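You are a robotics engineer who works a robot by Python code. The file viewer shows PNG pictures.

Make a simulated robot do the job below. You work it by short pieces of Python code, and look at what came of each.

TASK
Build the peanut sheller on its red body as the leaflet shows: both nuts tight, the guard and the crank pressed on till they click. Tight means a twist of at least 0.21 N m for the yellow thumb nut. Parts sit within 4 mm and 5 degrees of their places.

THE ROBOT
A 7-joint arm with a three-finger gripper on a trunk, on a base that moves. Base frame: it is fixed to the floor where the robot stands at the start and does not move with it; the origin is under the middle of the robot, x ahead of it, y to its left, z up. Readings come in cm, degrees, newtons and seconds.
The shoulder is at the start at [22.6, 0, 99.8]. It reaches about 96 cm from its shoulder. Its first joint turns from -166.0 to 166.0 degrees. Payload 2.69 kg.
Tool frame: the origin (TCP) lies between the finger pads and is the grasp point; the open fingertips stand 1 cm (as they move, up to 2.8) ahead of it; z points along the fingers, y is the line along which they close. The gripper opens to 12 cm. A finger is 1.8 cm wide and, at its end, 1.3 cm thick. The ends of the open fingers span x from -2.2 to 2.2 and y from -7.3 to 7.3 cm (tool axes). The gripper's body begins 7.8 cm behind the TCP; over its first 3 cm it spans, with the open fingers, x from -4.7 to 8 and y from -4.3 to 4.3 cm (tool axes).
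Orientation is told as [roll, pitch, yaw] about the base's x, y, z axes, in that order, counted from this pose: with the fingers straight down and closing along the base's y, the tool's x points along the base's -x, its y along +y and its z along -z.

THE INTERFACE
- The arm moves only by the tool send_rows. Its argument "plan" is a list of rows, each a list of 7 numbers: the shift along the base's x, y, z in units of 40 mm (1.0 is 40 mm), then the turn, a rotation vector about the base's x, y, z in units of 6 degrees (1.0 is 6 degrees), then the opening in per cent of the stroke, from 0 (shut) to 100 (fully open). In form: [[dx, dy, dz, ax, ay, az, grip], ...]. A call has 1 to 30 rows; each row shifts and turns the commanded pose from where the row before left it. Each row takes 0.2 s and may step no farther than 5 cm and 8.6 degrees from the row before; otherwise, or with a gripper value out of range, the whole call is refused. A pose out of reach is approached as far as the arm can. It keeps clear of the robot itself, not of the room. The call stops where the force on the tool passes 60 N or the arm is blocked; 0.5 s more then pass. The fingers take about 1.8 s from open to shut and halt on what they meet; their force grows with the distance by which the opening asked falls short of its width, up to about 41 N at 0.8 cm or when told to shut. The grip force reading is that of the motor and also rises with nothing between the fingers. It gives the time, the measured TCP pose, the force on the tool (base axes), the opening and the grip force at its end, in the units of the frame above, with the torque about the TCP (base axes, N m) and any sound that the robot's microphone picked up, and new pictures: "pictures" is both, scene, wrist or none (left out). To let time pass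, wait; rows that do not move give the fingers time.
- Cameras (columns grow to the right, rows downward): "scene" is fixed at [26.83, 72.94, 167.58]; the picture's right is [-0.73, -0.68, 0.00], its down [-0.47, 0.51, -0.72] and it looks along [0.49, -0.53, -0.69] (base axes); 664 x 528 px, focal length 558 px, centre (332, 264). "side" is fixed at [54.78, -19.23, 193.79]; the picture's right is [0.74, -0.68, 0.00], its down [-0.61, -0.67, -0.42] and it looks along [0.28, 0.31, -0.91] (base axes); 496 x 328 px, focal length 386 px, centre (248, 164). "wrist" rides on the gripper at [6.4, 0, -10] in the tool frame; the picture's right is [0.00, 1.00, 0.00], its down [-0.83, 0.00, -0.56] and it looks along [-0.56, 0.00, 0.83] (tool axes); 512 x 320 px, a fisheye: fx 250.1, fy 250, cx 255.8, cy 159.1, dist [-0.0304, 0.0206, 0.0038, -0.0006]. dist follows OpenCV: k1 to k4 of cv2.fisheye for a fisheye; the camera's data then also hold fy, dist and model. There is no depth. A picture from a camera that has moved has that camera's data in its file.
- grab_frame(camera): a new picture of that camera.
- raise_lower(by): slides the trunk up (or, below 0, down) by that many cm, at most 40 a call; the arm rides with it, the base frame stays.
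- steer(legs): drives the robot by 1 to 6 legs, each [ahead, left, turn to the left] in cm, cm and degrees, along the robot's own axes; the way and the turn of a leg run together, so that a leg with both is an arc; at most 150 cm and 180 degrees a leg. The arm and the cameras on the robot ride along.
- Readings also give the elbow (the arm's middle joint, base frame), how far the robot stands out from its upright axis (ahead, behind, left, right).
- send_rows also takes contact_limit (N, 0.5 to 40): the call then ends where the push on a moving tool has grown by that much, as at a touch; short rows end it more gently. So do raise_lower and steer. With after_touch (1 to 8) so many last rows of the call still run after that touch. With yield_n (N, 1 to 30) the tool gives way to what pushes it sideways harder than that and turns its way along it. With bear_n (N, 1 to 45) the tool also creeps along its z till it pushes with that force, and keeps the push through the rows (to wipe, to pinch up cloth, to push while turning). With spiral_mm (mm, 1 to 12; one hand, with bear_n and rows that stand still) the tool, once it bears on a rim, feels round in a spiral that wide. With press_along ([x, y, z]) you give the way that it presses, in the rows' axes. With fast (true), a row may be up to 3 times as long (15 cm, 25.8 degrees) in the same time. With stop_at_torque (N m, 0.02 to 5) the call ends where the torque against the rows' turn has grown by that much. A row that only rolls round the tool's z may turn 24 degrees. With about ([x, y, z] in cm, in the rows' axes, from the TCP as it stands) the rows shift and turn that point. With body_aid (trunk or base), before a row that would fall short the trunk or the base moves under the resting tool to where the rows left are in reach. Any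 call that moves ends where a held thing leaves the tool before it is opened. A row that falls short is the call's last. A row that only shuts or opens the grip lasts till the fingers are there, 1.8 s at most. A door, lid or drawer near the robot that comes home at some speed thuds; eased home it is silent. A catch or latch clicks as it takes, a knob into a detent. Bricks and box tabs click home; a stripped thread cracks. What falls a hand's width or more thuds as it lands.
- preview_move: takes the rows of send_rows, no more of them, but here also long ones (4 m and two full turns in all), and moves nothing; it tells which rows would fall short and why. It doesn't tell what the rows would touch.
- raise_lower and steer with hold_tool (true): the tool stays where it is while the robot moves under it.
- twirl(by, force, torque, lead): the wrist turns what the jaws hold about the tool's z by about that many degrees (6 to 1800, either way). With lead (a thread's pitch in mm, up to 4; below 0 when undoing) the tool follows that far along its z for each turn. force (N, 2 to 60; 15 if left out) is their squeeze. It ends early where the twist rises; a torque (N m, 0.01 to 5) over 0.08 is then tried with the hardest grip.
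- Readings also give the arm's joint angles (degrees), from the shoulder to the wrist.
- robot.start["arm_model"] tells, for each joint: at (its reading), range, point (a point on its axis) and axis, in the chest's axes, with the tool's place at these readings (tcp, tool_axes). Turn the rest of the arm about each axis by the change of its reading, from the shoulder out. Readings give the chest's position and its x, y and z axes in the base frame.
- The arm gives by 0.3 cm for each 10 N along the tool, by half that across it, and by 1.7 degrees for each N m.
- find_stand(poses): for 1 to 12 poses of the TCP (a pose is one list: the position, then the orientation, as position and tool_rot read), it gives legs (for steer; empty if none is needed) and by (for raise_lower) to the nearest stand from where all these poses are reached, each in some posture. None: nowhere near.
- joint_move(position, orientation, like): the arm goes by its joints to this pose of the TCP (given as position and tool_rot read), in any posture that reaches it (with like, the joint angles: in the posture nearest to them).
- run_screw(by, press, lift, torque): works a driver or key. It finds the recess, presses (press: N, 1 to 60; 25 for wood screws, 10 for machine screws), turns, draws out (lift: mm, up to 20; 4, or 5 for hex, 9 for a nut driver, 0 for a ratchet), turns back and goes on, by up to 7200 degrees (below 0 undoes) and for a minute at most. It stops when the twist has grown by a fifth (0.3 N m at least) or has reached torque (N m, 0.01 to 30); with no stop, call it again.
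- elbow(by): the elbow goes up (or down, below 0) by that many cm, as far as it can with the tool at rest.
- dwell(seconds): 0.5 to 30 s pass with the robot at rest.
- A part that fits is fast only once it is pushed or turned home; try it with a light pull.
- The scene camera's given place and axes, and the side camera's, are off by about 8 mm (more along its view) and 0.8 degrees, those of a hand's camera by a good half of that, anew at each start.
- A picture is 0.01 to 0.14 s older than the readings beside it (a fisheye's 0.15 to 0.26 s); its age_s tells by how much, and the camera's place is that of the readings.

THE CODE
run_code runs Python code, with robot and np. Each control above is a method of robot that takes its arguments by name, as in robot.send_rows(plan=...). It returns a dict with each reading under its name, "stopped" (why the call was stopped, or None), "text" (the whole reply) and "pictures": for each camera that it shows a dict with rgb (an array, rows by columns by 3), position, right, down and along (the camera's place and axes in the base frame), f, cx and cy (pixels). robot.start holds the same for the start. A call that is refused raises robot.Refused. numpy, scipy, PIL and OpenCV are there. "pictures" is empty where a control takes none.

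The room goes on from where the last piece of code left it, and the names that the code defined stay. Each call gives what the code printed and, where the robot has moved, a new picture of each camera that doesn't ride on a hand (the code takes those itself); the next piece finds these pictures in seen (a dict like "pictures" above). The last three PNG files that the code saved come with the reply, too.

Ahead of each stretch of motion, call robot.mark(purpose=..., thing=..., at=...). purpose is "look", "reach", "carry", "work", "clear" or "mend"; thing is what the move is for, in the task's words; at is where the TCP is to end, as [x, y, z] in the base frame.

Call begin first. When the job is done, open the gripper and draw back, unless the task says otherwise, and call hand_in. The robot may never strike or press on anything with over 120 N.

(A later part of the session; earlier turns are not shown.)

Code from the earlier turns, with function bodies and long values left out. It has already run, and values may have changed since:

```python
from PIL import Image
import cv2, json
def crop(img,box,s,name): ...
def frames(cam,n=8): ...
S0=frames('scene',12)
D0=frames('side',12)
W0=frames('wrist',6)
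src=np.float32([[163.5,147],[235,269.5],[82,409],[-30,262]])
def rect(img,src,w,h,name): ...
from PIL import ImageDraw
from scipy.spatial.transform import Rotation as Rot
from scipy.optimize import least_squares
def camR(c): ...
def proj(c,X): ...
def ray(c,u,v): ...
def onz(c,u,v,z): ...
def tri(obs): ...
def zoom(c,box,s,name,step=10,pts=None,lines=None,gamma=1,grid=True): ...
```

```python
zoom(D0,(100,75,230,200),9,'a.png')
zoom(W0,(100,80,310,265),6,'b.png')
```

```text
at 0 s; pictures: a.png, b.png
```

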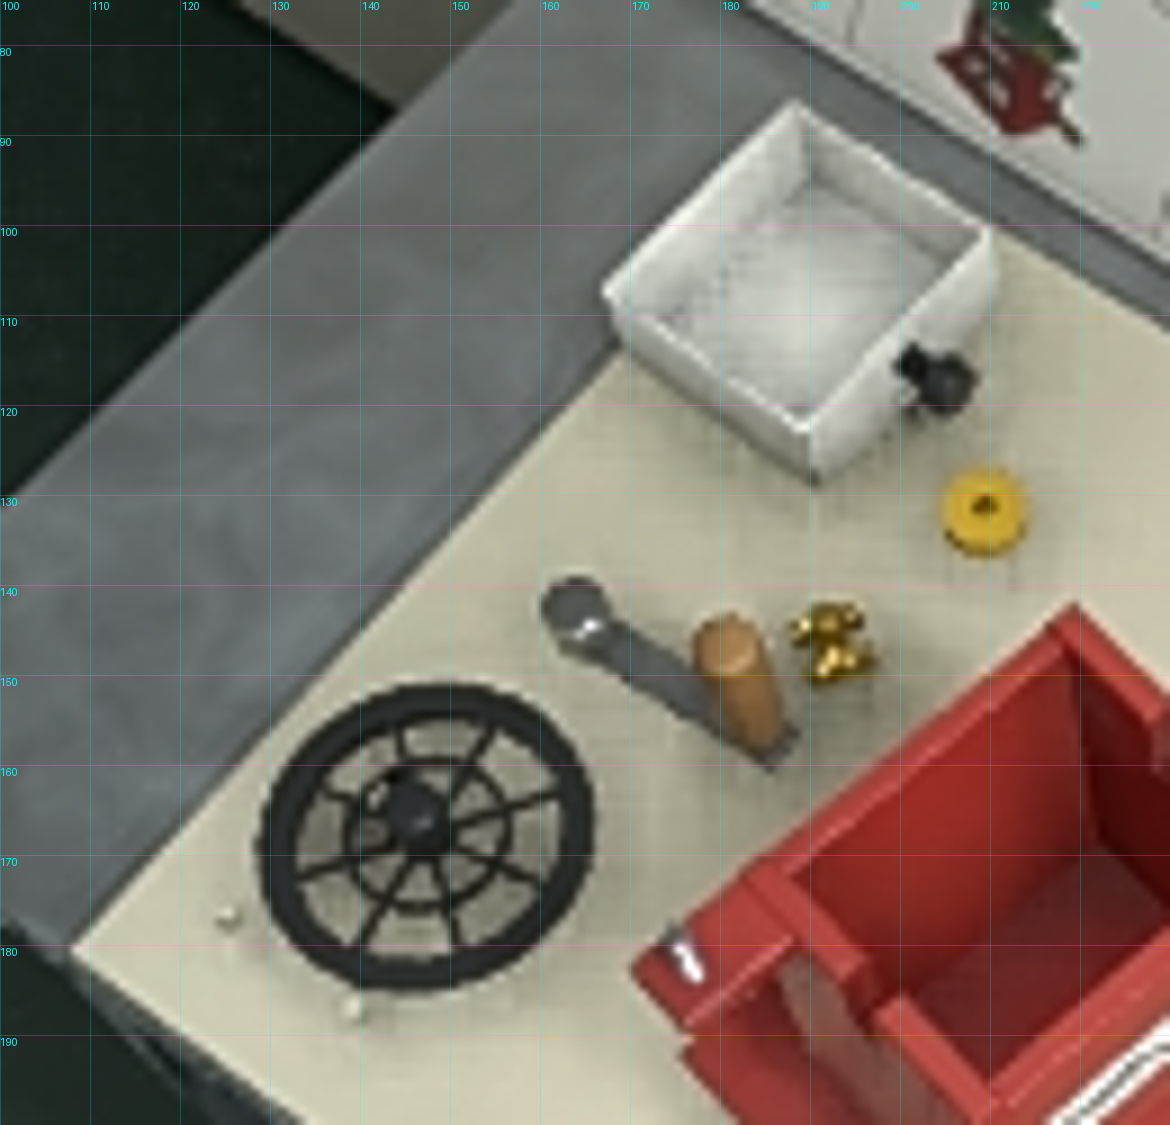

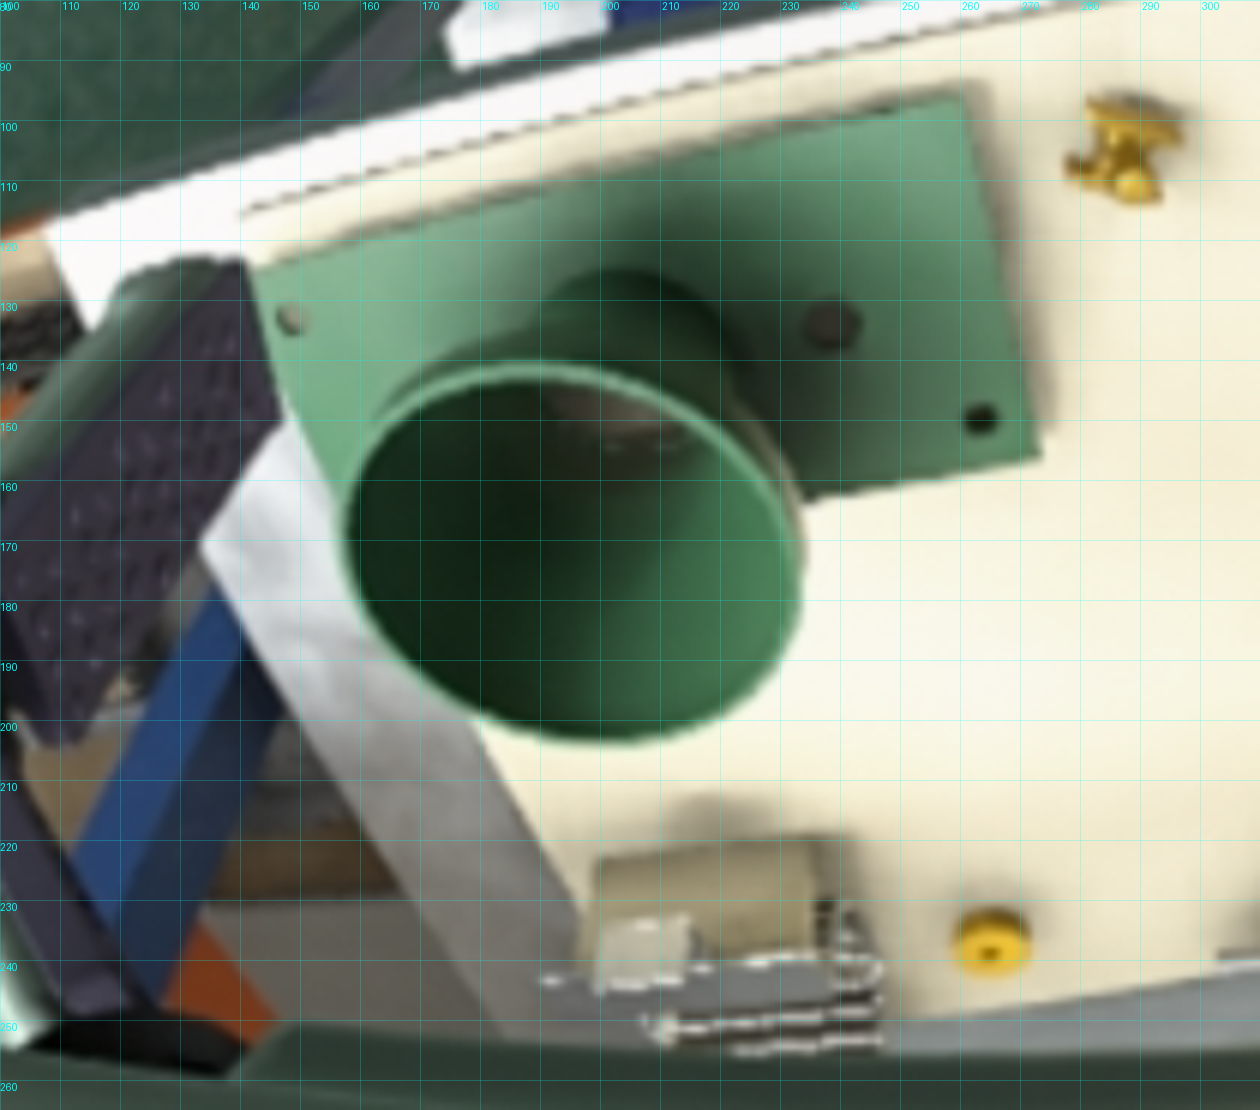

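```python
R0=np.diag([-1.,1,-1])
def toolR(rpy): return Rot.from_euler('xyz',rpy,degrees=True).as_matrix()@R0
def rpyof(R): return Rot.from_matrix(R@R0.T).as_euler('xyz',degrees=True)
views={'S':S0,'D':D0,'W0':W0}
kind={'S':'S','D':'D','W0':'W'}
OBS={}
def ob(name,**kw):
    OBS.setdefault(name,{}).update(kw)
ob('Bmm',S=(410.7,312.3),W0=(339,104.5)); ob('Bmp',S=(355.7,361.3),D=(175.5,192),W0=(419,110.3)); ob('Bpm',D=(261.2,188.2),W0=(324,194.5))
ob('Tpp',S=(301.3,251),D=(219.3,141.8)); ob('Tpm',S=(345.7,226.7),D=(246.2,168.5)); ob('Tmm',S=(396,256.3),D=(208.7,199.7)); ob('Tmp',S=(356.5,285.5),D=(182,172.3))
ob('studF',S=(325.7,209),D=(250.2,153)); ob('studN',S=(375.5,279),D=(175,179),W0=(461,169.5))
ob('nut1',S=(244.3,326),D=(209.4,131.2)); ob('nut2',S=(331.1,212),D=(321.4,186.2),W0=(265,238.7))
ob('H1',S=(406.3,260.7),D=(262.4,236.2),W0=(273.7,156.4)); ob('H2',S=(455.8,280.3),D=(238.8,270.2),W0=(260.5,95.5)); ob('H3',S=(491,224),D=(306.7,319.3))
ob('ha',S=(416.4,259.2),D=(263.2,244.2),W0=(263.4,149.8)); ob('hb',S=(481.3,224.6),D=(305.3,310),W0=(148.7,133.2)); ob('hc',S=(439.4,256.9),W0=(238.7,134))
ob('dr1',S=(191.5,318),D=(210.3,100.3)); ob('dr2',S=(233.3,341.3),D=(189.3,123.2)); ob('dr3',S=(197.5,378.3),D=(166.7,107.3),W0=(473,182.5)); ob('dr4',S=(154.2,351),D=(188.3,86))
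ob('mat',S=(342.5,480),D=(107.7,180.3),W0=(488,60.3))
ob('peg1',S=(351.5,417.5),D=(139.2,186.7),W0=(458.6,82)); ob('peg2',S=(333.2,444.8),D=(125.2,176.5),W0=(476,79.5))
ob('handle',S=(287.4,336),D=(180.5,146.5)); ob('hub',S=(264.8,385.5),D=(164,142.5)); ob('cap2',S=(438.6,279.6),W0=(288.6,110.8))
ob('earN1',S=(375.5,297.3),D=(169.7,182.6)); ob('earN2',S=(385,291),D=(176,189)); ob('earF1',S=(316,221),D=(250.5,151.9))
CAL={'S':np.zeros(6),'D':np.zeros(6),'W':np.zeros(6)}; VD={}
def corr(c,d):
    R=camR(c); c2=dict(c); c2['position']=np.array(c['position'])+d[:3]@R
    R2=Rot.from_rotvec(np.radians(d[3:6])).as_matrix().T@R
    c2['right'],c2['down'],c2['along']=R2; return c2
def V(n): return corr(views[n],CAL[kind[n]]+VD.get(n,0))
def cal(c,k='W'): return corr(c,CAL[k])
PT={}
SAMEZ=[['Bmm','Bmp','Bpm'],['Tpp','Tpm','Tmm','Tmp'],['studF','studN'],['nut1','nut2'],['H1','H2','H3','ha','hb','hc'],['dr1','dr2','dr3','dr4'],['earN1','earN2','earF1']]
KNOWN={}
def bundle(verbose=True):
    names=[n for n in OBS if len(OBS[n])>=2]
    wv=[v for v in views if kind[v]=='W' and any(v in OBS[n] for n in names)]
    X0=[PT[n] if n in PT else tri([(V(v),*p) for v,p in OBS[n].items()])[0] for n in names]
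    x0=np.r_[CAL['S'],CAL['D'],CAL['W'],np.zeros(6*len(wv)),np.ravel(X0)]
    idx={n:i for i,n in enumerate(names)}
    per={v:[n for n in names if v in OBS[n]] for v in views}
    def unpack(x):
        C={'S':x[:6],'D':x[6:12],'W':x[12:18]}; vd={v:x[18+6*i:24+6*i] for i,v in enumerate(wv)}
        return C,vd,x[18+6*len(wv):].reshape(-1,3)
    def f(x):
        C,vd,X=unpack(x); r=[]
        for v in views:
            if not per[v]: continue
            c=corr(views[v],C[kind[v]]+vd.get(v,0))
            r.append(((proj(c,X[[idx[n] for n in per[v]]])-np.array([OBS[n][v] for n in per[v]]))/0.5).ravel())
        r.append(C['S']/[.5,.5,.8,.5,.5,.5]); r.append(C['D']/[.5,.5,.8,.5,.5,.5]); r.append(C['W']/[.3,.3,.4,.35,.35,.35])
        for v in wv: r.append(vd[v]/[.04,.04,.04,.08,.08,.08])
        for g in SAMEZ:
            z=np.array([X[idx[n],2] for n in g if n in idx]); r.append((z-z.mean())/0.04)
        for n,(p,s) in KNOWN.items():
            if n in idx: r.append((X[idx[n]]-p)/s)
        return np.concatenate(r)
    s=least_squares(f,x0,loss='soft_l1',f_scale=1.5)
    C,vd,X=unpack(s.x); CAL.update(C); VD.update(vd)
    for n in names: PT[n]=X[idx[n]]
    if verbose:
        print(CAL)
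        for n in names: print(n,np.round(PT[n],2),{v:np.round(proj(V(v),PT[n])[0]-p,1).tolist() for v,p in OBS[n].items()})
bundle()
```

```text
{'S': array([ 0.066,  0.652, -0.323,  0.287, -0.134, -0.95 ]), 'D': array([ 0.028,  0.536,  0.292, -0.381, -0.072,  0.153]), 'W': array([ 0.002,  0.351, -0.098, -0.233, -0.14 ,  0.384])}
Bmm [65.42  7.92 83.74] {'S': [0.6, 0.0], 'W0': [0.2, 0.4]}
Bmp [65.31 24.71 83.76] {'S': [0.0, 0.5], 'D': [0.2, 0.2], 'W0': [-0.1, 0.3]}
Bpm [85.1   8.19 83.75] {'D': [-0.1, 0.1], 'W0': [0.0, 0.1]}
Tpp [81.78 22.01 99.07] {'S': [0.1, 0.1], 'D': [0.1, -0.2]}
Tpm [81.14 10.96 99.06] {'S': [-0.6, -1.7], 'D': [-1.4, 1.8]}
Tmm [68.61 11.09 99.07] {'S': [-0.4, -0.2], 'D': [-0.3, 0.6]}
Tmp [68.64 21.68 99.09] {'S': [0.1, 0.5], 'D': [0.6, -0.0]}
studF [ 84.7   12.66 101.91] {'S': [-0.1, 0.2], 'D': [0.1, 0.2]}
studN [ 65.68  20.38 101.9 ] {'S': [0.3, 0.1], 'D': [-0.0, -0.3], 'W0': [0.0, 0.1]}
nut1 [86.23 33.6  84.27] {'S': [0.1, 0.0], 'D': [0.1, -0.2]}
nut2 [98.71 -3.79 84.27] {'S': [-0.1, 0.2], 'D': [-0.0, 0.2], 'W0': [-0.0, 0.2]}
H1 [75.12 -2.77 84.46] {'S': [-0.1, -0.3], 'D': [-0.2, 0.0], 'W0': [0.0, -0.1]}
H2 [63.88 -5.19 84.46] {'S': [-0.1, -0.1], 'D': [-0.2, -0.2], 'W0': [-0.2, -0.1]}
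H3 [ 68.57 -26.57  84.46] {'S': [0.0, -0.0], 'D': [-0.0, -0.0]}
ha [73.76 -4.6  84.46] {'S': [-0.0, 0.0], 'D': [-0.0, 0.0], 'W0': [-0.0, -0.0]}
hb [ 70.06 -24.77  84.47] {'S': [0.1, 0.0], 'D': [0.4, -0.2], 'W0': [0.1, -0.2]}
hc [70.63 -8.74 84.46] {'S': [-0.1, -0.1], 'W0': [-0.0, -0.1]}
dr1 [92.83 40.65 87.23] {'S': [-0.1, -0.2], 'D': [-0.2, 0.1]}
dr2 [82.7  38.74 87.23] {'S': [0.3, 0.2], 'D': [0.2, -0.6]}
dr3 [80.92 48.11 87.23] {'S': [-0.1, -0.1], 'D': [0.2, -0.1], 'W0': [-0.1, -0.5]}
dr4 [91.19 49.91 87.23] {'S': [0.0, -0.1], 'D': [-0.1, -0.1]}
mat [52.27 42.46 82.6 ] {'S': [-0.4, -0.2], 'D': [-0.4, 0.3], 'W0': [-0.1, -0.2]}
peg1 [58.3  33.69 83.49] {'S': [-0.2, -0.1], 'D': [0.0, 0.1], 'W0': [0.0, -0.3]}
peg2 [57.1  39.37 83.22] {'S': [0.1, 0.2], 'D': [0.2, 0.3], 'W0': [0.2, 0.4]}
handle [74.79 32.6  90.1 ] {'S': [0.1, 0.0], 'D': [0.0, -0.1]}
hub [72.95 40.05 84.63] {'S': [0.1, 0.1], 'D': [0.1, -0.3]}
cap2 [65.59 -0.97 86.49] {'S': [-0.0, -0.0], 'W0': [-0.0, -0.0]}
earN1 [64.49 21.55 99.14] {'S': [0.1, 0.5], 'D': [0.8, -0.2]}
earN2 [64.4  19.19 99.12] {'S': [0.0, -0.2], 'D': [-0.2, -0.1]}
earF1 [85.95 13.98 99.12] {'S': [0.2, -0.1], 'D': [-0.1, -0.3]}
at 0 s; pictures: none, as the robot has not moved
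```

```python
del OBS['Tpm']; bundle(False)
S,D,W=V('S'),V('D'),V('W0')
def T(**kw):
    X,r=tri([(V(k),*p) for k,p in kw.items()]); return np.round(X,2),[a.tolist() for a in r]
print('table corner',onz(S,509.5,219,82.2),onz(W,107,117.5,82.2),'edge',onz(S,318,526,82.2),onz(S,400,382,82.2))
print('table far-left',onz(S,5,370,82.2),onz(D,75,158,82.2),onz(D,168,66,82.2),'far right',onz(D,432,167,82.2))
print('rotor long end',T(S=(245,281),D=(244.3,129.3)),'short end',T(S=(304,226.5),D=(301,164),W0=(302.5,240)))
print('bar top-left',T(S=(264.7,245.3),D=(273,138)),T(S=(288.3,224.6),D=(295.7,152)))
print('screen tab far',T(S=(323.5,158.7),D=(364.5,172.3)),T(S=(330.7,153.2),D=(374,178.3)))
print('screen tab near',T(S=(389,181),D=(333.5,222.5),W0=(208.5,253)),T(S=(395.7,175),D=(343,229)))
print('flange',T(S=(370.5,194.5),D=(323.7,211.5),W0=(246.5,239.5)),T(S=(324,177.5),D=(346.5,176)))
print('knob',T(S=(221,328),D=(205,117.5)))
print('guard knob',T(S=(313.5,402),D=(145.5,165.5),W0=(467,112)))
print('cap1',T(S=(272,338.5),D=(191.5,146)))
def circ(c,r,n=40,a=(1,0,0),b=(0,1,0)):
    t=np.linspace(0,2*np.pi,n); return np.array(c)+r*(np.outer(np.cos(t),a)+np.outer(np.sin(t),b))
def fitcirc(obs,x0):
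    def f(x):
        r=[]
        for v,pts in obs.items():
            c=V(v) if isinstance(v,str) else v
            for p in pts:
                q=onz(c,*p,x[2]); r.append(np.hypot(*(q[:2]-x[:2]))-x[3])
        return r
    s=least_squares(f,x0); return s.x,np.round(s.fun,2)
print('rim',fitcirc({'S':[(430,210),(484,212),(455,192),(462,224.5),(440,218.3)],'D':[(263.7,270),(308.6,271),(286,248),(286,294.3)],'W0':[(156.3,168),(233.7,177),(189,140),(201,204.3)]},[69,-14,94,5]))
print('guard',fitcirc({'S':[(279,412),(347.7,411),(313,381),(313,441)],'D':[(128.4,168.5),(166,166),(149,150.8),(145,184.5)]},[63,36,84,5]))
# finger pads in the tool frame
def totool(c,p,rpy):
    R=toolR(rpy); c2=dict(c); c2['position']=(c['position']-np.array(p))@R
    for k in('right','down','along'): c2[k]=np.array(c[k])@R
    return c2
WT=totool(W0,robot.start['position'],robot.start['tool_rot']); print(WT['position'],camR(WT))
def onplane(c,u,v,n,d):
    r=ray(c,u,v); n=np.array(n,float); return c['position']+r*(d-c['position']@n)/(r@n)
for p in[(140.5,123.5),(147.5,150),(113,204),(94,172)]: print(onplane(cal(WT),*p,[0,1,0],-6))
for p in[(364.5,100),(358.5,125),(356.5,142),(350,166),(412,147),(401,180)]: print(onplane(cal(WT),*p,[0,1,0],6))
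```

```text
table corner [ 67.434 -34.023  82.2  ] [ 67.383 -34.505  82.2  ] edge [50.17  49.982 82.2  ] [57.232 21.593 82.2  ]
table far-left [111.12   69.787  82.2  ] [49.069 56.078 82.2  ] [92.989 64.664 82.2  ] far right [129.813 -22.575  82.2  ]
rotor long end (array([94.61, 26.11, 85.22]), [[0.5, 0.2], [0.1, -0.3]]) short end (array([98.96,  5.2 , 84.9 ]), [[-0.8, 0.1], [-0.2, 0.9], [0.0, 0.7]])
bar top-left (array([98.5 , 17.07, 86.9 ]), [[0.5, 0.3], [0.1, -0.4]]) (array([100.04,   8.78,  87.02]), [[-0.0, -0.1], [-0.0, 0.0]])
screen tab far (array([107.56, -10.33,  92.23]), [[-0.2, -0.2], [-0.1, 0.2]]) (array([108.07, -13.36,  92.23]), [[-0.3, -0.3], [-0.1, 0.3]])
screen tab near (array([ 90.1 , -14.37,  93.31]), [[0.7, -4.2], [0.8, -0.2], [3.2, -4.8]]) (array([ 90.66, -17.19,  92.25]), [[-0.6, -0.4], [-0.2, 0.5]])
flange (array([91.36, -9.09, 90.13]), [[-0.6, 1.0], [-2.8, -2.7], [-6.2, 0.4]]) (array([104.28,  -7.28,  89.73]), [[0.3, 0.1], [0.1, -0.3]])
knob (array([87.94, 37.65, 85.72]), [[0.1, -0.1], [-0.0, -0.1]])
guard knob (array([63.81, 36.95, 85.53]), [[0.9, 1.0], [0.4, 0.0], [0.5, 0.8]])
cap1 (array([78.54, 32.71, 85.96]), [[2.0, 1.0], [0.5, -1.2]])
rim (array([ 71.828, -14.58 ,  94.056,   5.658]), array([ 0.29,  0.05,  0.03, -0.01, -0.13,  0.  , -0.07, -0.11,  0.11, -0.09, -0.04, -0.04,  0.  ]))
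guard (array([63.885, 37.158, 83.645,  5.796]), array([ 0.05,  0.07,  0.03,  0.03,  0.  ,  0.01, -0.09, -0.11]))
[ 6.38  -0.237 -9.93 ] [[ 0.005  1.    -0.002]
 [-0.832  0.003 -0.555]
 [-0.555  0.005  0.832]]
[ 1.258 -6.     0.365]
[-0.353 -6.     0.427]
[-0.214 -6.    -3.898]
[ 1.598 -6.    -4.165]
[1.704 6.    2.447]
[0.009 6.    2.615]
[-1.051  6.     2.388]
[-2.949  6.     2.503]
[ 1.797  6.    -2.868]
[ 0.182  6.    -2.938]
at 0 s; pictures: none, as the robot has not moved
```

```python
zoom(W0,(60,105,180,265),7,'a.png',gamma=0.6)
zoom(W0,(335,90,465,250),7,'b.png',gamma=0.6)
zoom(S0,(470,20,664,230),5,'c.png',gamma=0.7)
```

```text
at 0 s; pictures: a.png, b.png, c.png
```

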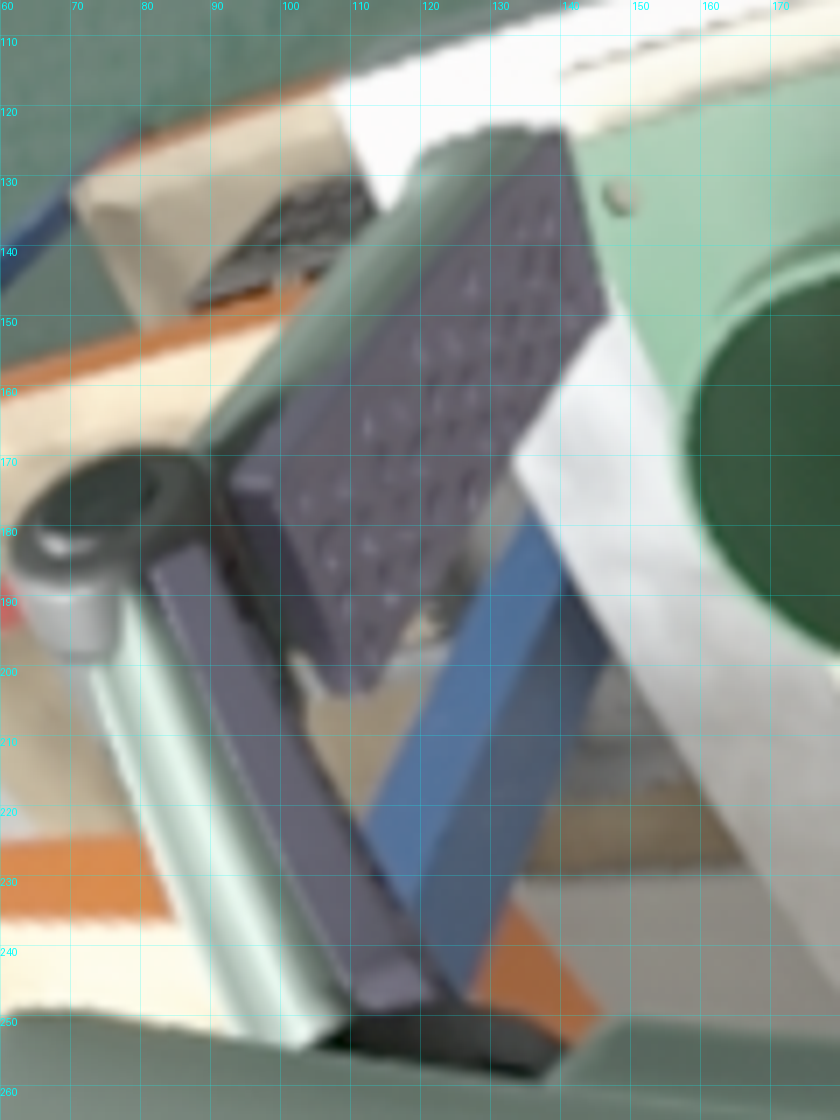

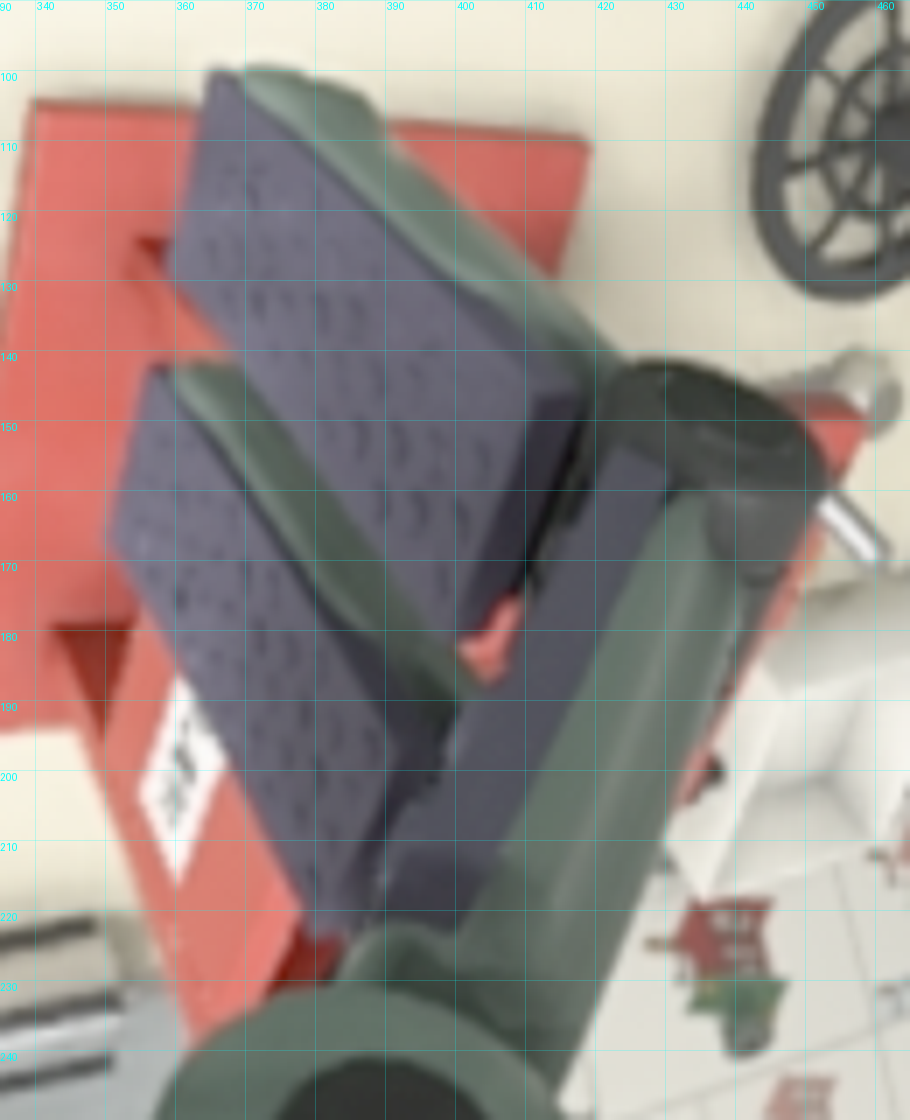

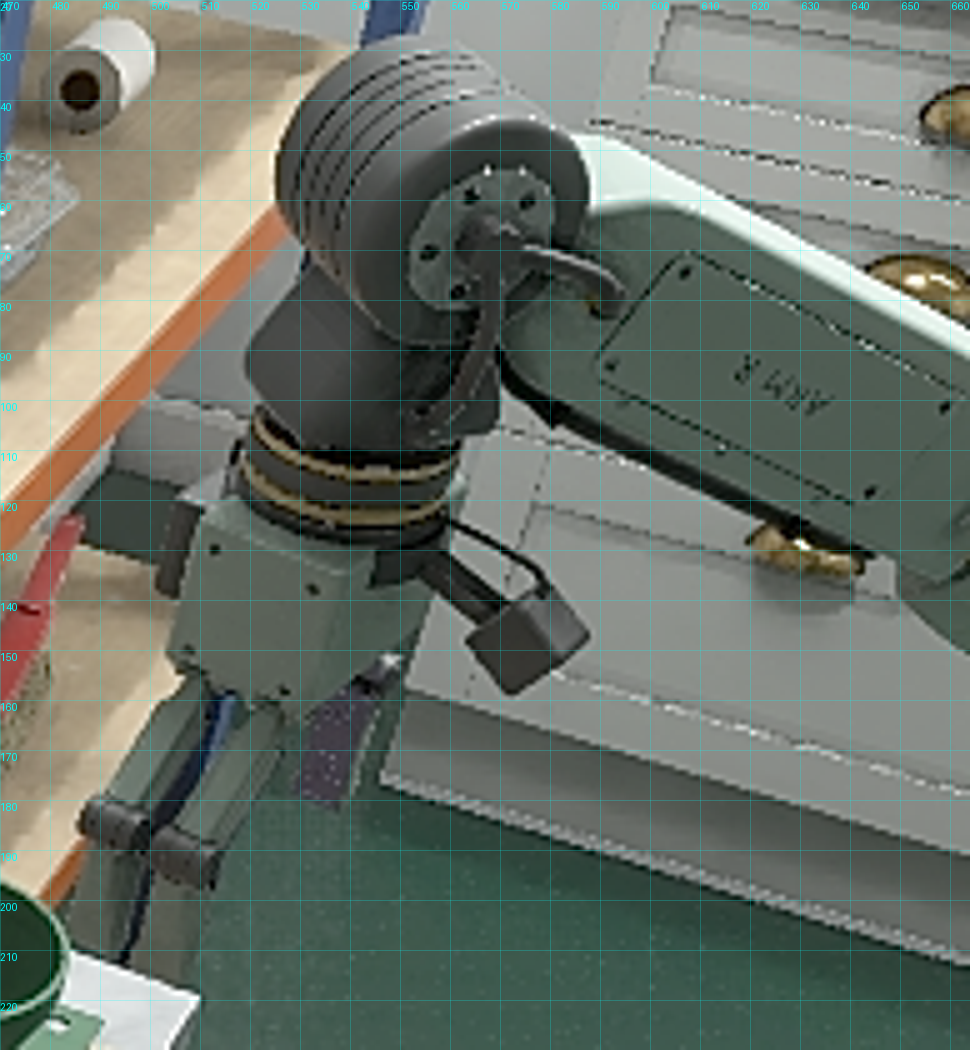

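```python
FP=[((1,0,-1,1),(140.5,123.5)),((-1,0,-1,1),(147.2,150)),((1,1.3,1,1),(364.5,100)),((-1,1.3,1,1),(358.5,127.5)),((1,-1.3,1,1),(356.3,142)),((-1,-1.3,1,1),(350,167)),
    ((1,0,-1,0),(98,174)),((-1,0,-1,0),(113,204)),((1,1.3,1,0),(412,146.5)),((-1,1.3,1,0),(401,180)),((1,-1.3,1,0),(391.5,196))]
def fres(cw,g):
    c=corr(WT,cw)
    X=[[s*g[0]+o,y*g[3],g[1] if t else g[2]] for (s,o,y,t),p in FP]
    return np.r_[((proj(c,X)-np.array([p for _,p in FP]))/0.8).ravel(),(g[0]-.87)/.05,(g[1]-1)/.15,(g[3]-6)/.05]
s=least_squares(lambda x:np.r_[fres(x[:6],x[6:]),x[:6]/[.3,.3,.4,.35,.35,.35]],np.r_[np.zeros(6),.9,1,-3.5,6])
print(s.x,s.fun, corr(WT,s.x[:6])['position'])
AM=robot.start['arm_model']
q0=np.array(AM['at']); PTS=np.array(AM['point']); AX=np.array(AM['axis']); AX/=np.linalg.norm(AX,axis=1)[:,None]; RNG=np.array(AM['range'])
def fk(q,chest=np.zeros(3),head=0):
    R=Rot.from_euler('z',head,degrees=True).as_matrix(); t=np.array(chest,float); J=[];A=[]
    for i in range(7):
        J.append(R@PTS[i]+t); A.append(R@AX[i])
        Ri=Rot.from_rotvec(AX[i]*np.radians(q[i]-q0[i])).as_matrix()
        t=t+R@(PTS[i]-Ri@PTS[i]); R=R@Ri
    return R@np.array(AM['tcp'])+t, R@np.array(AM['tool_axes']).T, np.array(J), np.array(A)
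print(fk(np.array([0,90,0,0,0,0,0.]))[:3])
print(robot.start['text'])
```

```text
[ 0.353  0.583 -0.29   0.398  0.468  0.411  0.834  1.115 -3.618  6.023] [-0.174 -0.979 -1.038 -1.527  0.879 -0.557  1.562  0.251  0.329  0.42   1.002 -0.779  1.746  0.519 -0.701  1.321 -0.534 -1.885 -2.734  0.603  0.36
  2.154 -0.727  0.767  0.457  1.176  1.944 -0.726  1.137  1.338  1.174] [  6.058   0.116 -10.496]
(array([105.547,  -0.008,  -0.004]), array([[-0.,  0.,  1.],
       [-0.,  1., -0.],
       [-1., -0., -0.]]), array([[10.   ,  0.   , 10.   ],
       [10.   ,  0.   ,  0.   ],
       [20.802, -0.002,  0.003],
       [46.003, -0.002,  3.526],
       [57.529,  0.002, -0.001],
       [82.007, -0.006,  0.   ],
       [89.007, -0.   , -0.001]]))
t: 0.0
position: [57.17, -5.72, 110.85]
tool_rot: [-0.1, 0.0, 0.0]
contact_force: [-0.6, -0.3, 0.0]
ft_torque: [-0.02, 0.02, 0.0]
opening: 11.99
finger_force: 0.1
joint angles: [71.1, 115.2, -51.8, 105.5, -51.8, 115.2, -127.9]
elbow: [35.4, -28.88, 117.38]
trunk travel left (down, up): [-57.5, 3.8]
robot x, y, heading: [0.02, 0.01, 0.0]
stands out: [62.2, 30.6, 30.6, 36.1]
chest position: [12.55, 0.07, 99.82]
chest axes: [[1.0, 0.0, 0.0], [0.0, 1.0, 0.0], [0.0, 0.0, 1.0]]
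at 0 s; pictures: none, as the robot has not moved
```

```python
def Rz(a): return Rot.from_euler('z',a,degrees=True).as_matrix()
def Rax(ax,a): ax=np.array(ax,float); return Rot.from_rotvec(ax/np.linalg.norm(ax)*np.radians(a)).as_matrix()
def TR(yaw,tilt=0):
    # tool pointing down at this yaw; tilt>0 swings the fingers toward the tool's +x (camera on top)
    return Rz(yaw)@R0@Rax([0,1,0],tilt)
def ik(p,R,q,chest,head=0,it=60):
    q=np.array(q,float)
    for i in range(it):
        t,Rt,J,A=fk(q,chest,head)
        e=np.r_[(p-t),Rot.from_matrix(R@Rt.T).as_rotvec()*20]
        if np.linalg.norm(e)<0.02: break
        Jm=np.vstack([np.cross(A,t-J).T,A.T*20]); w=np.ones(7)
        for k in range(3):
            Jw=Jm*w; dq=w*(Jw.T@np.linalg.solve(Jw@Jw.T+1.0*np.eye(6),e)); dq=np.degrees(dq)
            bad=((q<=RNG[:,0]+1e-6)&(dq<0))|((q>=RNG[:,1]-1e-6)&(dq>0))
            if not bad.any(): break
            w[bad]=0
        dq*=min(1,15/max(np.abs(dq).max(),1e-9)); q=np.clip(q+dq,RNG[:,0],RNG[:,1])
    return q,np.linalg.norm(e)
def swivel(p,R,sh):
    # analytic scan of elbow places: returns (elbow, q2, q4, q6)
    w=np.array(p)-23.54*R[:,2]; d=w-sh; L=np.linalg.norm(d); l=36.17
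    if L>2*l-0.3: return []
    u=d/L; a=np.cross(u,[0,0,1]); a/=np.linalg.norm(a); b=np.cross(a,u); h=np.sqrt(l*l-L*L/4); out=[]
    for s in range(-110,111,5):
        n=np.cos(np.radians(s))*b+np.sin(np.radians(s))*a
        e=sh+d/2+h*n; ax=np.cross(n,u)
        ua=Rax(ax,5.59)@(e-sh)/l; fa=Rax(ax,-5.59)@(w-e)/l
        q2=90+np.degrees(np.arcsin(ua[2])); q4=np.degrees(np.arccos(ua@fa)); q6=np.degrees(np.arccos(fa@R[:,2]))
        out.append((s,e,q2,q4,q6,min(124-q2,115-q6,147-q4,q4-2)))
    return out
def best(p,R,sh):
    o=swivel(p,R,sh)
    if not o: return (0,-99)
    b=max(o,key=lambda x:x[5]); return b[0],round(b[5])
def zR(z,y):
    z=np.array(z,float); z/=np.linalg.norm(z); y=np.array(y,float); y-=z*(y@z); y/=np.linalg.norm(y); return np.c_[np.cross(y,z),y,z]
KP={'drawer':((87.3,41,87),TR(-79.5,30)),'drin':((75.2,7,88),TR(-89.4,30)),'screen':((90.3,-15.7,93),TR(-78)),'scr_up':((90.3,-15.7,110),TR(-78)),'scr_in':((75.2,25.4,110),TR(-180)),
'rotor':((97.3,13,87),TR(-78)),'rotup':((97.3,13,108),TR(-78)),'cap2':((65.6,-1,87),TR(0)),'hop':((71.8,-14.6,95),TR(0)),'hopup':((75.2,16.5,115),TR(-180)),'nut2':((98.7,-3.8,85.5),TR(0)),'nutN':((65.7,20.4,106),TR(0)),
'guard':((63.9,37,86),TR(0)),'guardup':((75.2,16.5,116),TR(0)),
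'crk45':((74.8,32.6,87.5),zR((0.17,-.69,-.71),(1,.25,0))),'crk45in':((93,16.5,90),zR((-.707,0,-.707),(0,1,0))),'hub45in':((92,16.5,98),zR((-.707,0,-.707),(0,1,0))),
'crk30':((74.8,32.6,87.5),zR((0.21,-.84,-.5),(1,.25,0))),'crk30in':((93,16.5,90),zR((-.5,0,-.866),(0,1,0)))}
print(list(KP))
for sx,sy in[(36,10),(40,5),(40,16),(44,10),(44,20),(38,25)]:
    print(sx,sy,[best(p,R,np.array([sx,sy,103.6])) for p,R in KP.values()])
print('leaflet',T(S=(235,269.5),D=(267,126)),T(S=(82,409),D=(170,68)),T(S=(163.5,147),D=(300,43)))
print('post',T(S=(437,193),D=(351,303)),T(S=(303,146),D=(415,200)))
```

```text
['drawer', 'drin', 'screen', 'scr_up', 'scr_in', 'rotor', 'rotup', 'cap2', 'hop', 'hopup', 'nut2', 'nutN', 'guard', 'guardup', 'crk45', 'crk45in', 'hub45in', 'crk30', 'crk30in']
36 10 [(100, 36), (95, 31), (-80, 18), (-75, 4), (-80, 1), (-80, 24), (-75, 5), (-85, 23), (-85, 15), (-80, -3), (-80, 24), (-85, 4), (-85, 23), (-80, -4), (-85, 30), (0, -99), (0, -99), (-75, 29), (5, 0)]
40 5 [(105, 36), (95, 34), (-80, 17), (-80, 3), (-80, 1), (-80, 23), (-80, 5), (-85, 22), (-85, 15), (-80, -4), (-80, 25), (-85, 4), (-85, 23), (-80, -4), (-80, 26), (10, -15), (10, -21), (-65, 24), (5, 8)]
40 16 [(100, 36), (90, 30), (-80, 19), (-75, 4), (-85, 1), (-80, 23), (-80, 5), (-85, 23), (-85, 15), (-80, -4), (-80, 25), (-85, 4), (-85, 24), (-80, -5), (-90, 34), (0, -13), (0, -19), (-85, 34), (-15, 9)]
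44 10 [(100, 37), (95, 32), (80, 17), (-80, 3), (-85, 1), (-80, 22), (-80, 5), (85, 19), (-85, 15), (-80, -4), (-80, 24), (-85, 3), (-85, 24), (-80, -5), (-85, 29), (5, -4), (5, -11), (-75, 28), (45, 10)]
44 20 [(100, 36), (90, 27), (-80, 18), (-75, 4), (-85, 0), (-80, 22), (-80, 5), (-85, 23), (-85, 15), (-80, -4), (-80, 25), (-80, 3), (-85, 22), (-80, -5), (-95, 35), (-5, -4), (-5, -10), (-90, 37), (-45, 10)]
38 25 [(95, 34), (85, 26), (-75, 18), (0, -99), (-85, 1), (-80, 24), (-75, 6), (-85, 23), (-80, 15), (-80, -3), (-75, 25), (-85, 4), (-85, 24), (-80, -4), (-100, 38), (0, -99), (110, -28), (-95, 42), (-5, 5)]
leaflet (array([102.1 ,  23.31,  81.69]), [[-0.3, -0.3], [-0.1, 0.2]]) (array([93.36, 63.99, 81.89]), [[1.7, 0.8], [0.2, -0.9]]) (array([116.19,  26.24, 107.95]), [[-0.5, -0.5], [-0.1, 0.5]])
post (array([ 83.42, -30.97,  82.17]), [[10.8, 3.9], [3.7, -10.3]]) (array([122.73, -23.69,  80.78]), [[14.8, 8.0], [4.2, -14.6]])
at 0 s; pictures: none, as the robot has not moved
```

```python
def swivel(p,R,sh):
    w=np.array(p)-23.54*R[:,2]; d=w-sh; L=np.linalg.norm(d); l=36.17
    if L>2*l-0.3: return []
    u=d/L; a=np.cross(u,[0,0,1]); a/=np.linalg.norm(a); b=np.cross(a,u); h=np.sqrt(l*l-L*L/4); out=[]
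    for s in range(-110,111,5):
        n=np.cos(np.radians(s))*b+np.sin(np.radians(s))*a
        e=sh+d/2+h*n; ax=np.cross(n,u)
        ua=Rax(ax,-5.59)@(e-sh)/l; fa=Rax(ax,5.59)@(w-e)/l
        q2=90+np.degrees(np.arcsin(ua[2])); q4=np.degrees(np.arccos(ua@fa)); q6=np.degrees(np.arccos(fa@R[:,2]))
        out.append((s,e,q2,q4,q6,min(124-q2,115-q6,147-q4,q4-2)))
    return out
print([o for o in swivel((57.17,-5.72,110.85),R0,np.array([22.55,0.07,99.82])) if 85<=o[0]<=105])
print(list(KP))
for sx,sy in[(36,10),(40,5),(40,16),(44,10),(44,20),(38,25)]:
    print(sx,sy,[best(p,R,np.array([sx,sy,103.6])) for p,R in KP.values()])
print(robot.find_stand(poses=[list(p)+list(rpyof(R)) for k,(p,R) in KP.items() if k in('drawer','drin','screen','scr_in','rotup','cap2','hopup','nut2','guardup','crk30','crk30in')])['text'])
```

```text
[(85, array([ 33.91 , -28.581, 118.75 ]), np.float64(118.35492352469524), np.float64(105.33068476856079), np.float64(112.0976239690594), np.float64(2.9023760309406015)), (90, array([ 35.491, -28.948, 117.105]), np.float64(115.18604678183148), np.float64(105.33068476856079), np.float64(115.18604678183148), np.float64(-0.18604678183147882)), (95, array([ 37.105, -29.115, 115.46 ]), np.float64(112.09762396905937), np.float64(105.33068476856079), np.float64(118.35492352469525), np.float64(-3.354923524695252)), (100, array([ 38.741, -29.083, 113.828]), np.float64(109.09821819076848), np.float64(105.33068476856079), np.float64(121.59619495572063), np.float64(-6.596194955720634)), (105, array([ 40.384, -28.851, 112.221]), np.float64(106.19694141882843), np.float64(105.33068476856077), np.float64(124.90224513117415), np.float64(-9.902245131174155))]
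['drawer', 'drin', 'screen', 'scr_up', 'scr_in', 'rotor', 'rotup', 'cap2', 'hop', 'hopup', 'nut2', 'nutN', 'guard', 'guardup', 'crk45', 'crk45in', 'hub45in', 'crk30', 'crk30in']
36 10 [(100, 38), (95, 27), (-85, 18), (-80, 6), (-85, 6), (-80, 23), (-80, 8), (-100, 9), (-85, 19), (-85, 2), (-80, 25), (-85, 11), (-85, 22), (-85, 1), (-90, 34), (0, -99), (0, -99), (-90, 35), (30, 10)]
40 5 [(100, 38), (80, 17), (-85, 19), (-80, 5), (-85, 7), (-85, 23), (-80, 7), (65, 0), (-85, 19), (-85, 2), (-85, 24), (-85, 11), (-85, 24), (-85, 1), (-85, 30), (10, -4), (10, -9), (-80, 30), (55, 11)]
40 16 [(100, 39), (100, 25), (-85, 18), (-80, 6), (-85, 7), (-85, 23), (-80, 7), (-75, 7), (-85, 18), (-85, 3), (-80, 24), (-85, 11), (-100, 9), (-85, 2), (-100, 33), (0, -1), (0, -8), (-95, 37), (55, 10)]
44 10 [(100, 39), (85, 14), (-85, 19), (-80, 5), (-85, 7), (-85, 24), (-85, 7), (-80, -3), (-85, 19), (-85, 3), (-85, 24), (-85, 11), (-100, 12), (-85, 2), (-90, 34), (30, 6), (30, -1), (-85, 33), (65, 12)]
44 20 [(100, 36), (85, 23), (-85, 19), (-80, 6), (-85, 7), (-85, 24), (-80, 7), (70, 6), (-85, 18), (-85, 3), (-85, 24), (-85, 11), (-80, -1), (-85, 2), (-100, 22), (-30, 5), (-30, -1), (-100, 26), (-60, 11)]
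38 25 [(100, 36), (90, 30), (-80, 20), (0, -99), (-85, 7), (-85, 23), (-80, 8), (-80, 20), (-85, 18), (-85, 2), (-80, 25), (-85, 11), (-95, 3), (-85, 1), (-110, 24), (0, -99), (-10, -17), (-105, 27), (-45, 10)]
legs: [[22.5, 15.0, 0.0]]
by: 0.0
at 0 s; pictures: scene, side
```

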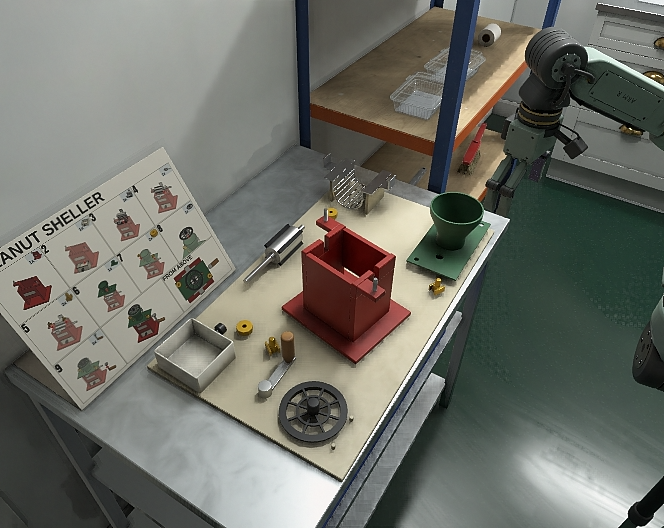

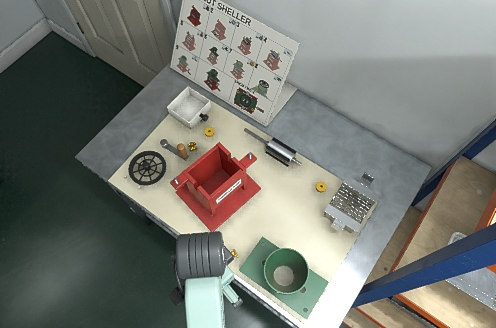

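```python
from scipy.spatial.transform import Slerp
ST={'r':robot.start,'g':100.}
def upd(r,show=True):
    ST['r']=r
    if show: print('t',r['t'],'stop',r['stopped'],'p',r['position'],'rot',r['tool_rot'],'F',r['contact_force'],'M',r['ft_torque'],'open',r['opening'],'ff',r['finger_force'],'q',r['joint angles'],'elb',r['elbow'],'chz',r['chest position'][2],{k:v for k,v in r.items() if k not in robot.start})
    return r
def cur(): return np.array(ST['r']['position'],float),toolR(ST['r']['tool_rot'])
def rows_for(wps,v=16,w=34,tf=0.6,start=None):
    # wps: list of (pos,R or None,grip or None[,speed]); smooth path through them
    p,R=start if start is not None else cur(); Ps=[p];Rs=[R];G=[ST['g']];Tm=[0]
    for wp in wps:
        p=np.array(wp[0],float); R=Rs[-1] if len(wp)<2 or wp[1] is None else wp[1]; g=G[-1] if len(wp)<3 or wp[2] is None else wp[2]; vv=wp[3] if len(wp)>3 else v
        dt=max(np.linalg.norm(p-Ps[-1])/vv,np.degrees(Rot.from_matrix(R@Rs[-1].T).magnitude())/w,0.02)
        Ps.append(p);Rs.append(R);G.append(g);Tm.append(Tm[-1]+dt)
    Ps=np.array(Ps);Tm=np.array(Tm); N=max(1,int(np.ceil((Tm[-1]+tf)/0.2))); sl=Slerp(Tm,Rot.from_matrix(Rs))
    rows=[];pp=Ps[0];Rp=Rs[0];path=[]
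    for i in range(1,N+1):
        t=(Tm[-1]+tf)*i/N; ts=np.clip(np.linspace(t-tf,t,25),0,Tm[-1])
        p=np.array([np.interp(ts,Tm,Ps[:,k]).mean() for k in range(3)]); R=sl(min(ts.mean(),Tm[-1])).as_matrix(); g=float(np.interp(min(t,Tm[-1]),Tm,G))
        rows.append(list((p-pp)/4)+list(np.degrees(Rot.from_matrix(R@Rp.T).as_rotvec())/6)+[g]); pp,Rp=p,R; path.append((p,R))
    return [[float(x) for x in r] for r in rows],path
def send(rows,show=True,**kw):
    for i in range(0,len(rows),30):
        r=robot.send_rows(plan=rows[i:i+30],**kw); ST['g']=rows[i:i+30][-1][6]; upd(r,show)
        if r['stopped']: break
    return r
def go(wps,v=16,w=34,tf=0.6,**kw):
    rows,_=rows_for(wps,v,w,tf); return send(rows,**kw)
def prev(wps,v=16,w=34,tf=0.6,start=None):
    rows,_=rows_for(wps,v,w,tf,start); print(len(rows),'rows:',robot.preview_move(plan=rows[:30])['text'])
def grip(g,show=True): return send([[0,0,0,0,0,0,float(g)]],show)
POSE={}
def wshot(name,n=4):
    robot.grab_frame(camera='wrist')
    c=frames('wrist',n); views[name]=c; kind[name]='W'; POSE[name]=cur(); return V(name)
robot.mark(purpose='reach',thing='drawer',at=[71.7,5.3,114.6])
upd(robot.raise_lower(by=3.8))
upd(robot.steer(legs=[[14.5,11,0]]))
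print(ST['r']['text'])
c=wshot('W1'); zoom(c,(0,0,512,320),2.8,'a.png',step=20,pts=list(PT.values()),grid=False)
```

```text
t 1.1 stop None p [57.04, -5.76, 114.68] rot [-0.1, 0.0, 0.0] F [-0.5, 0.6, 0.0] M [0.01, 0.02, 0.0] open 11.99 ff 0.0 q [71.0, 115.1, -51.8, 105.6, -51.9, 115.2, -127.8] elb [35.25, -29.32, 120.99] chz 103.6 {}
t 2.9 stop None p [71.66, 5.4, 114.68] rot [-0.1, 0.0, 0.1] F [0.8, -0.2, 0.4] M [0.0, 0.01, -0.02] open 11.99 ff 0.0 q [71.0, 115.1, -51.7, 105.5, -51.8, 115.2, -127.8] elb [50.04, -17.75, 120.73] chz 103.59 {}
t: 2.9
position: [71.66, 5.4, 114.68]
tool_rot: [-0.1, 0.0, 0.1]
contact_force: [0.8, -0.2, 0.4]
ft_torque: [0.0, 0.01, -0.02]
opening: 11.99
finger_force: 0.0
joint angles: [71.0, 115.1, -51.7, 105.5, -51.8, 115.2, -127.8]
elbow: [50.04, -17.75, 120.73]
trunk travel left (down, up): [-61.3, 0.0]
robot x, y, heading: [14.43, 11.02, 0.0]
stands out: [62.3, 30.6, 30.6, 36.1]
chest position: [27.04, 10.99, 103.59]
chest axes: [[1.0, 0.0018, -0.0003], [-0.0018, 1.0, -0.0002], [0.0003, 0.0002, 1.0]]
at 3 s; pictures: scene, side, a.png
```

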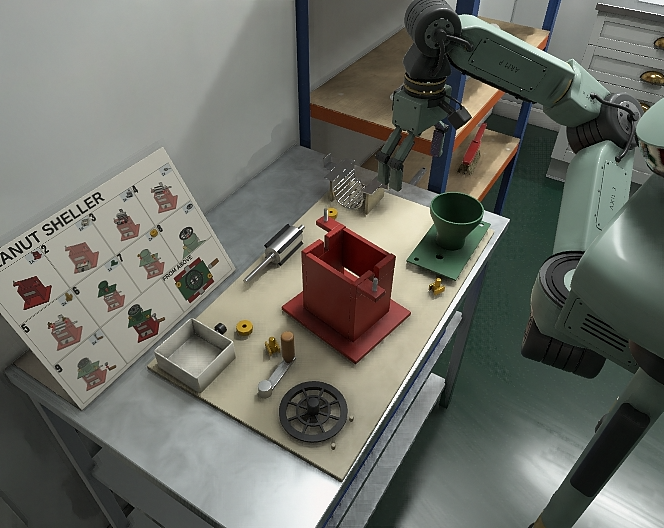

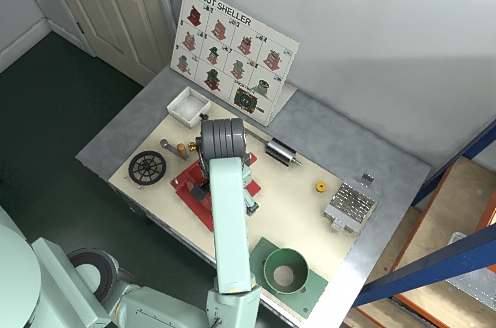

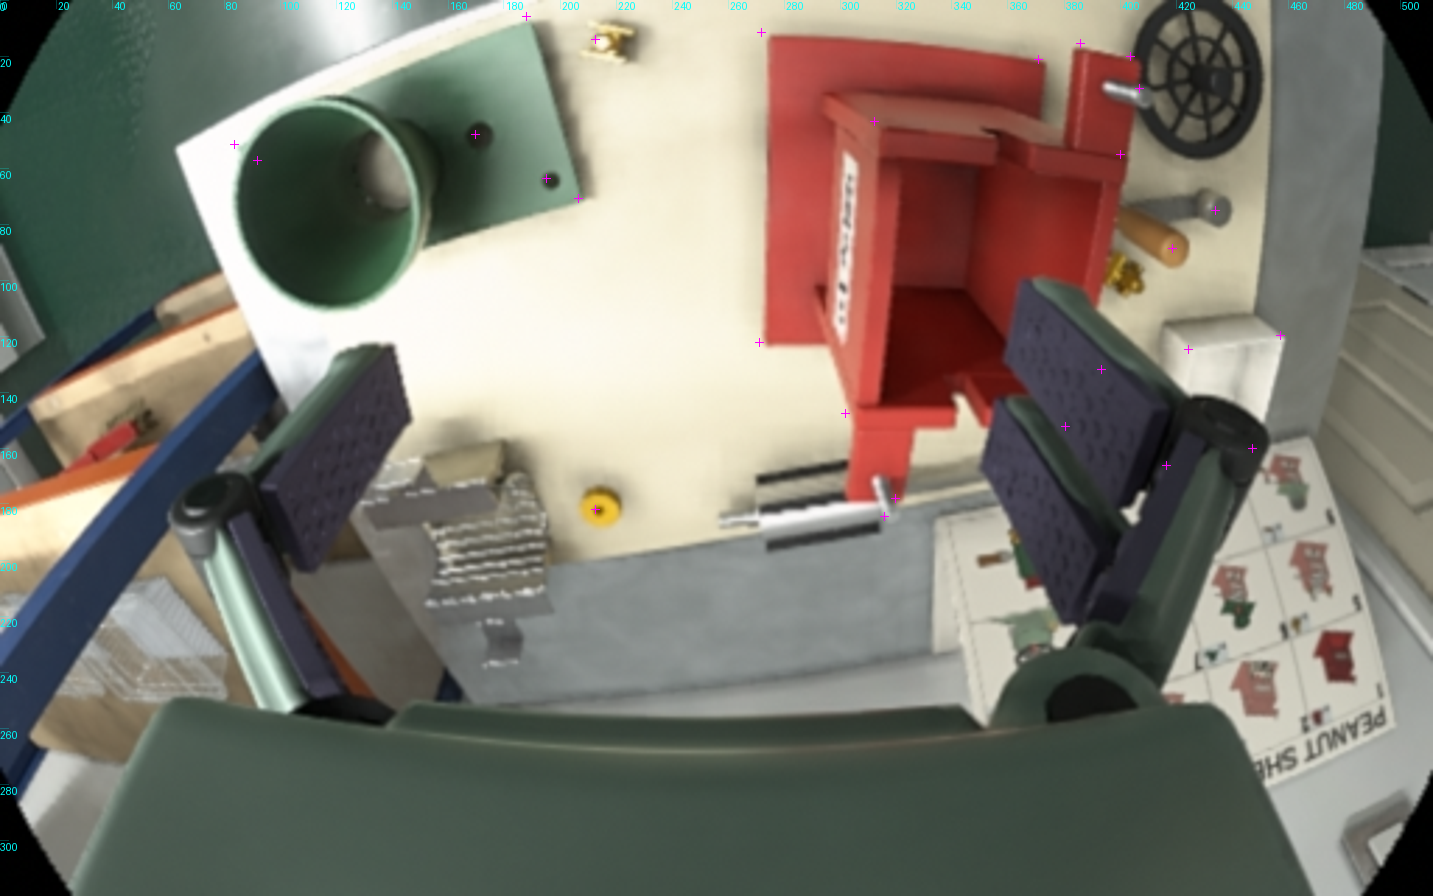

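```python
zoom(views['W1'],(260,0,465,205),6,'a.png')
zoom(views['W1'],(120,0,240,245),5,'b.png')
S1=frames('scene',6); zoom(S1,(360,60,490,210),7,'c.png',gamma=0.7)
```

```text
at 3 s; pictures: a.png, b.png, c.png
```

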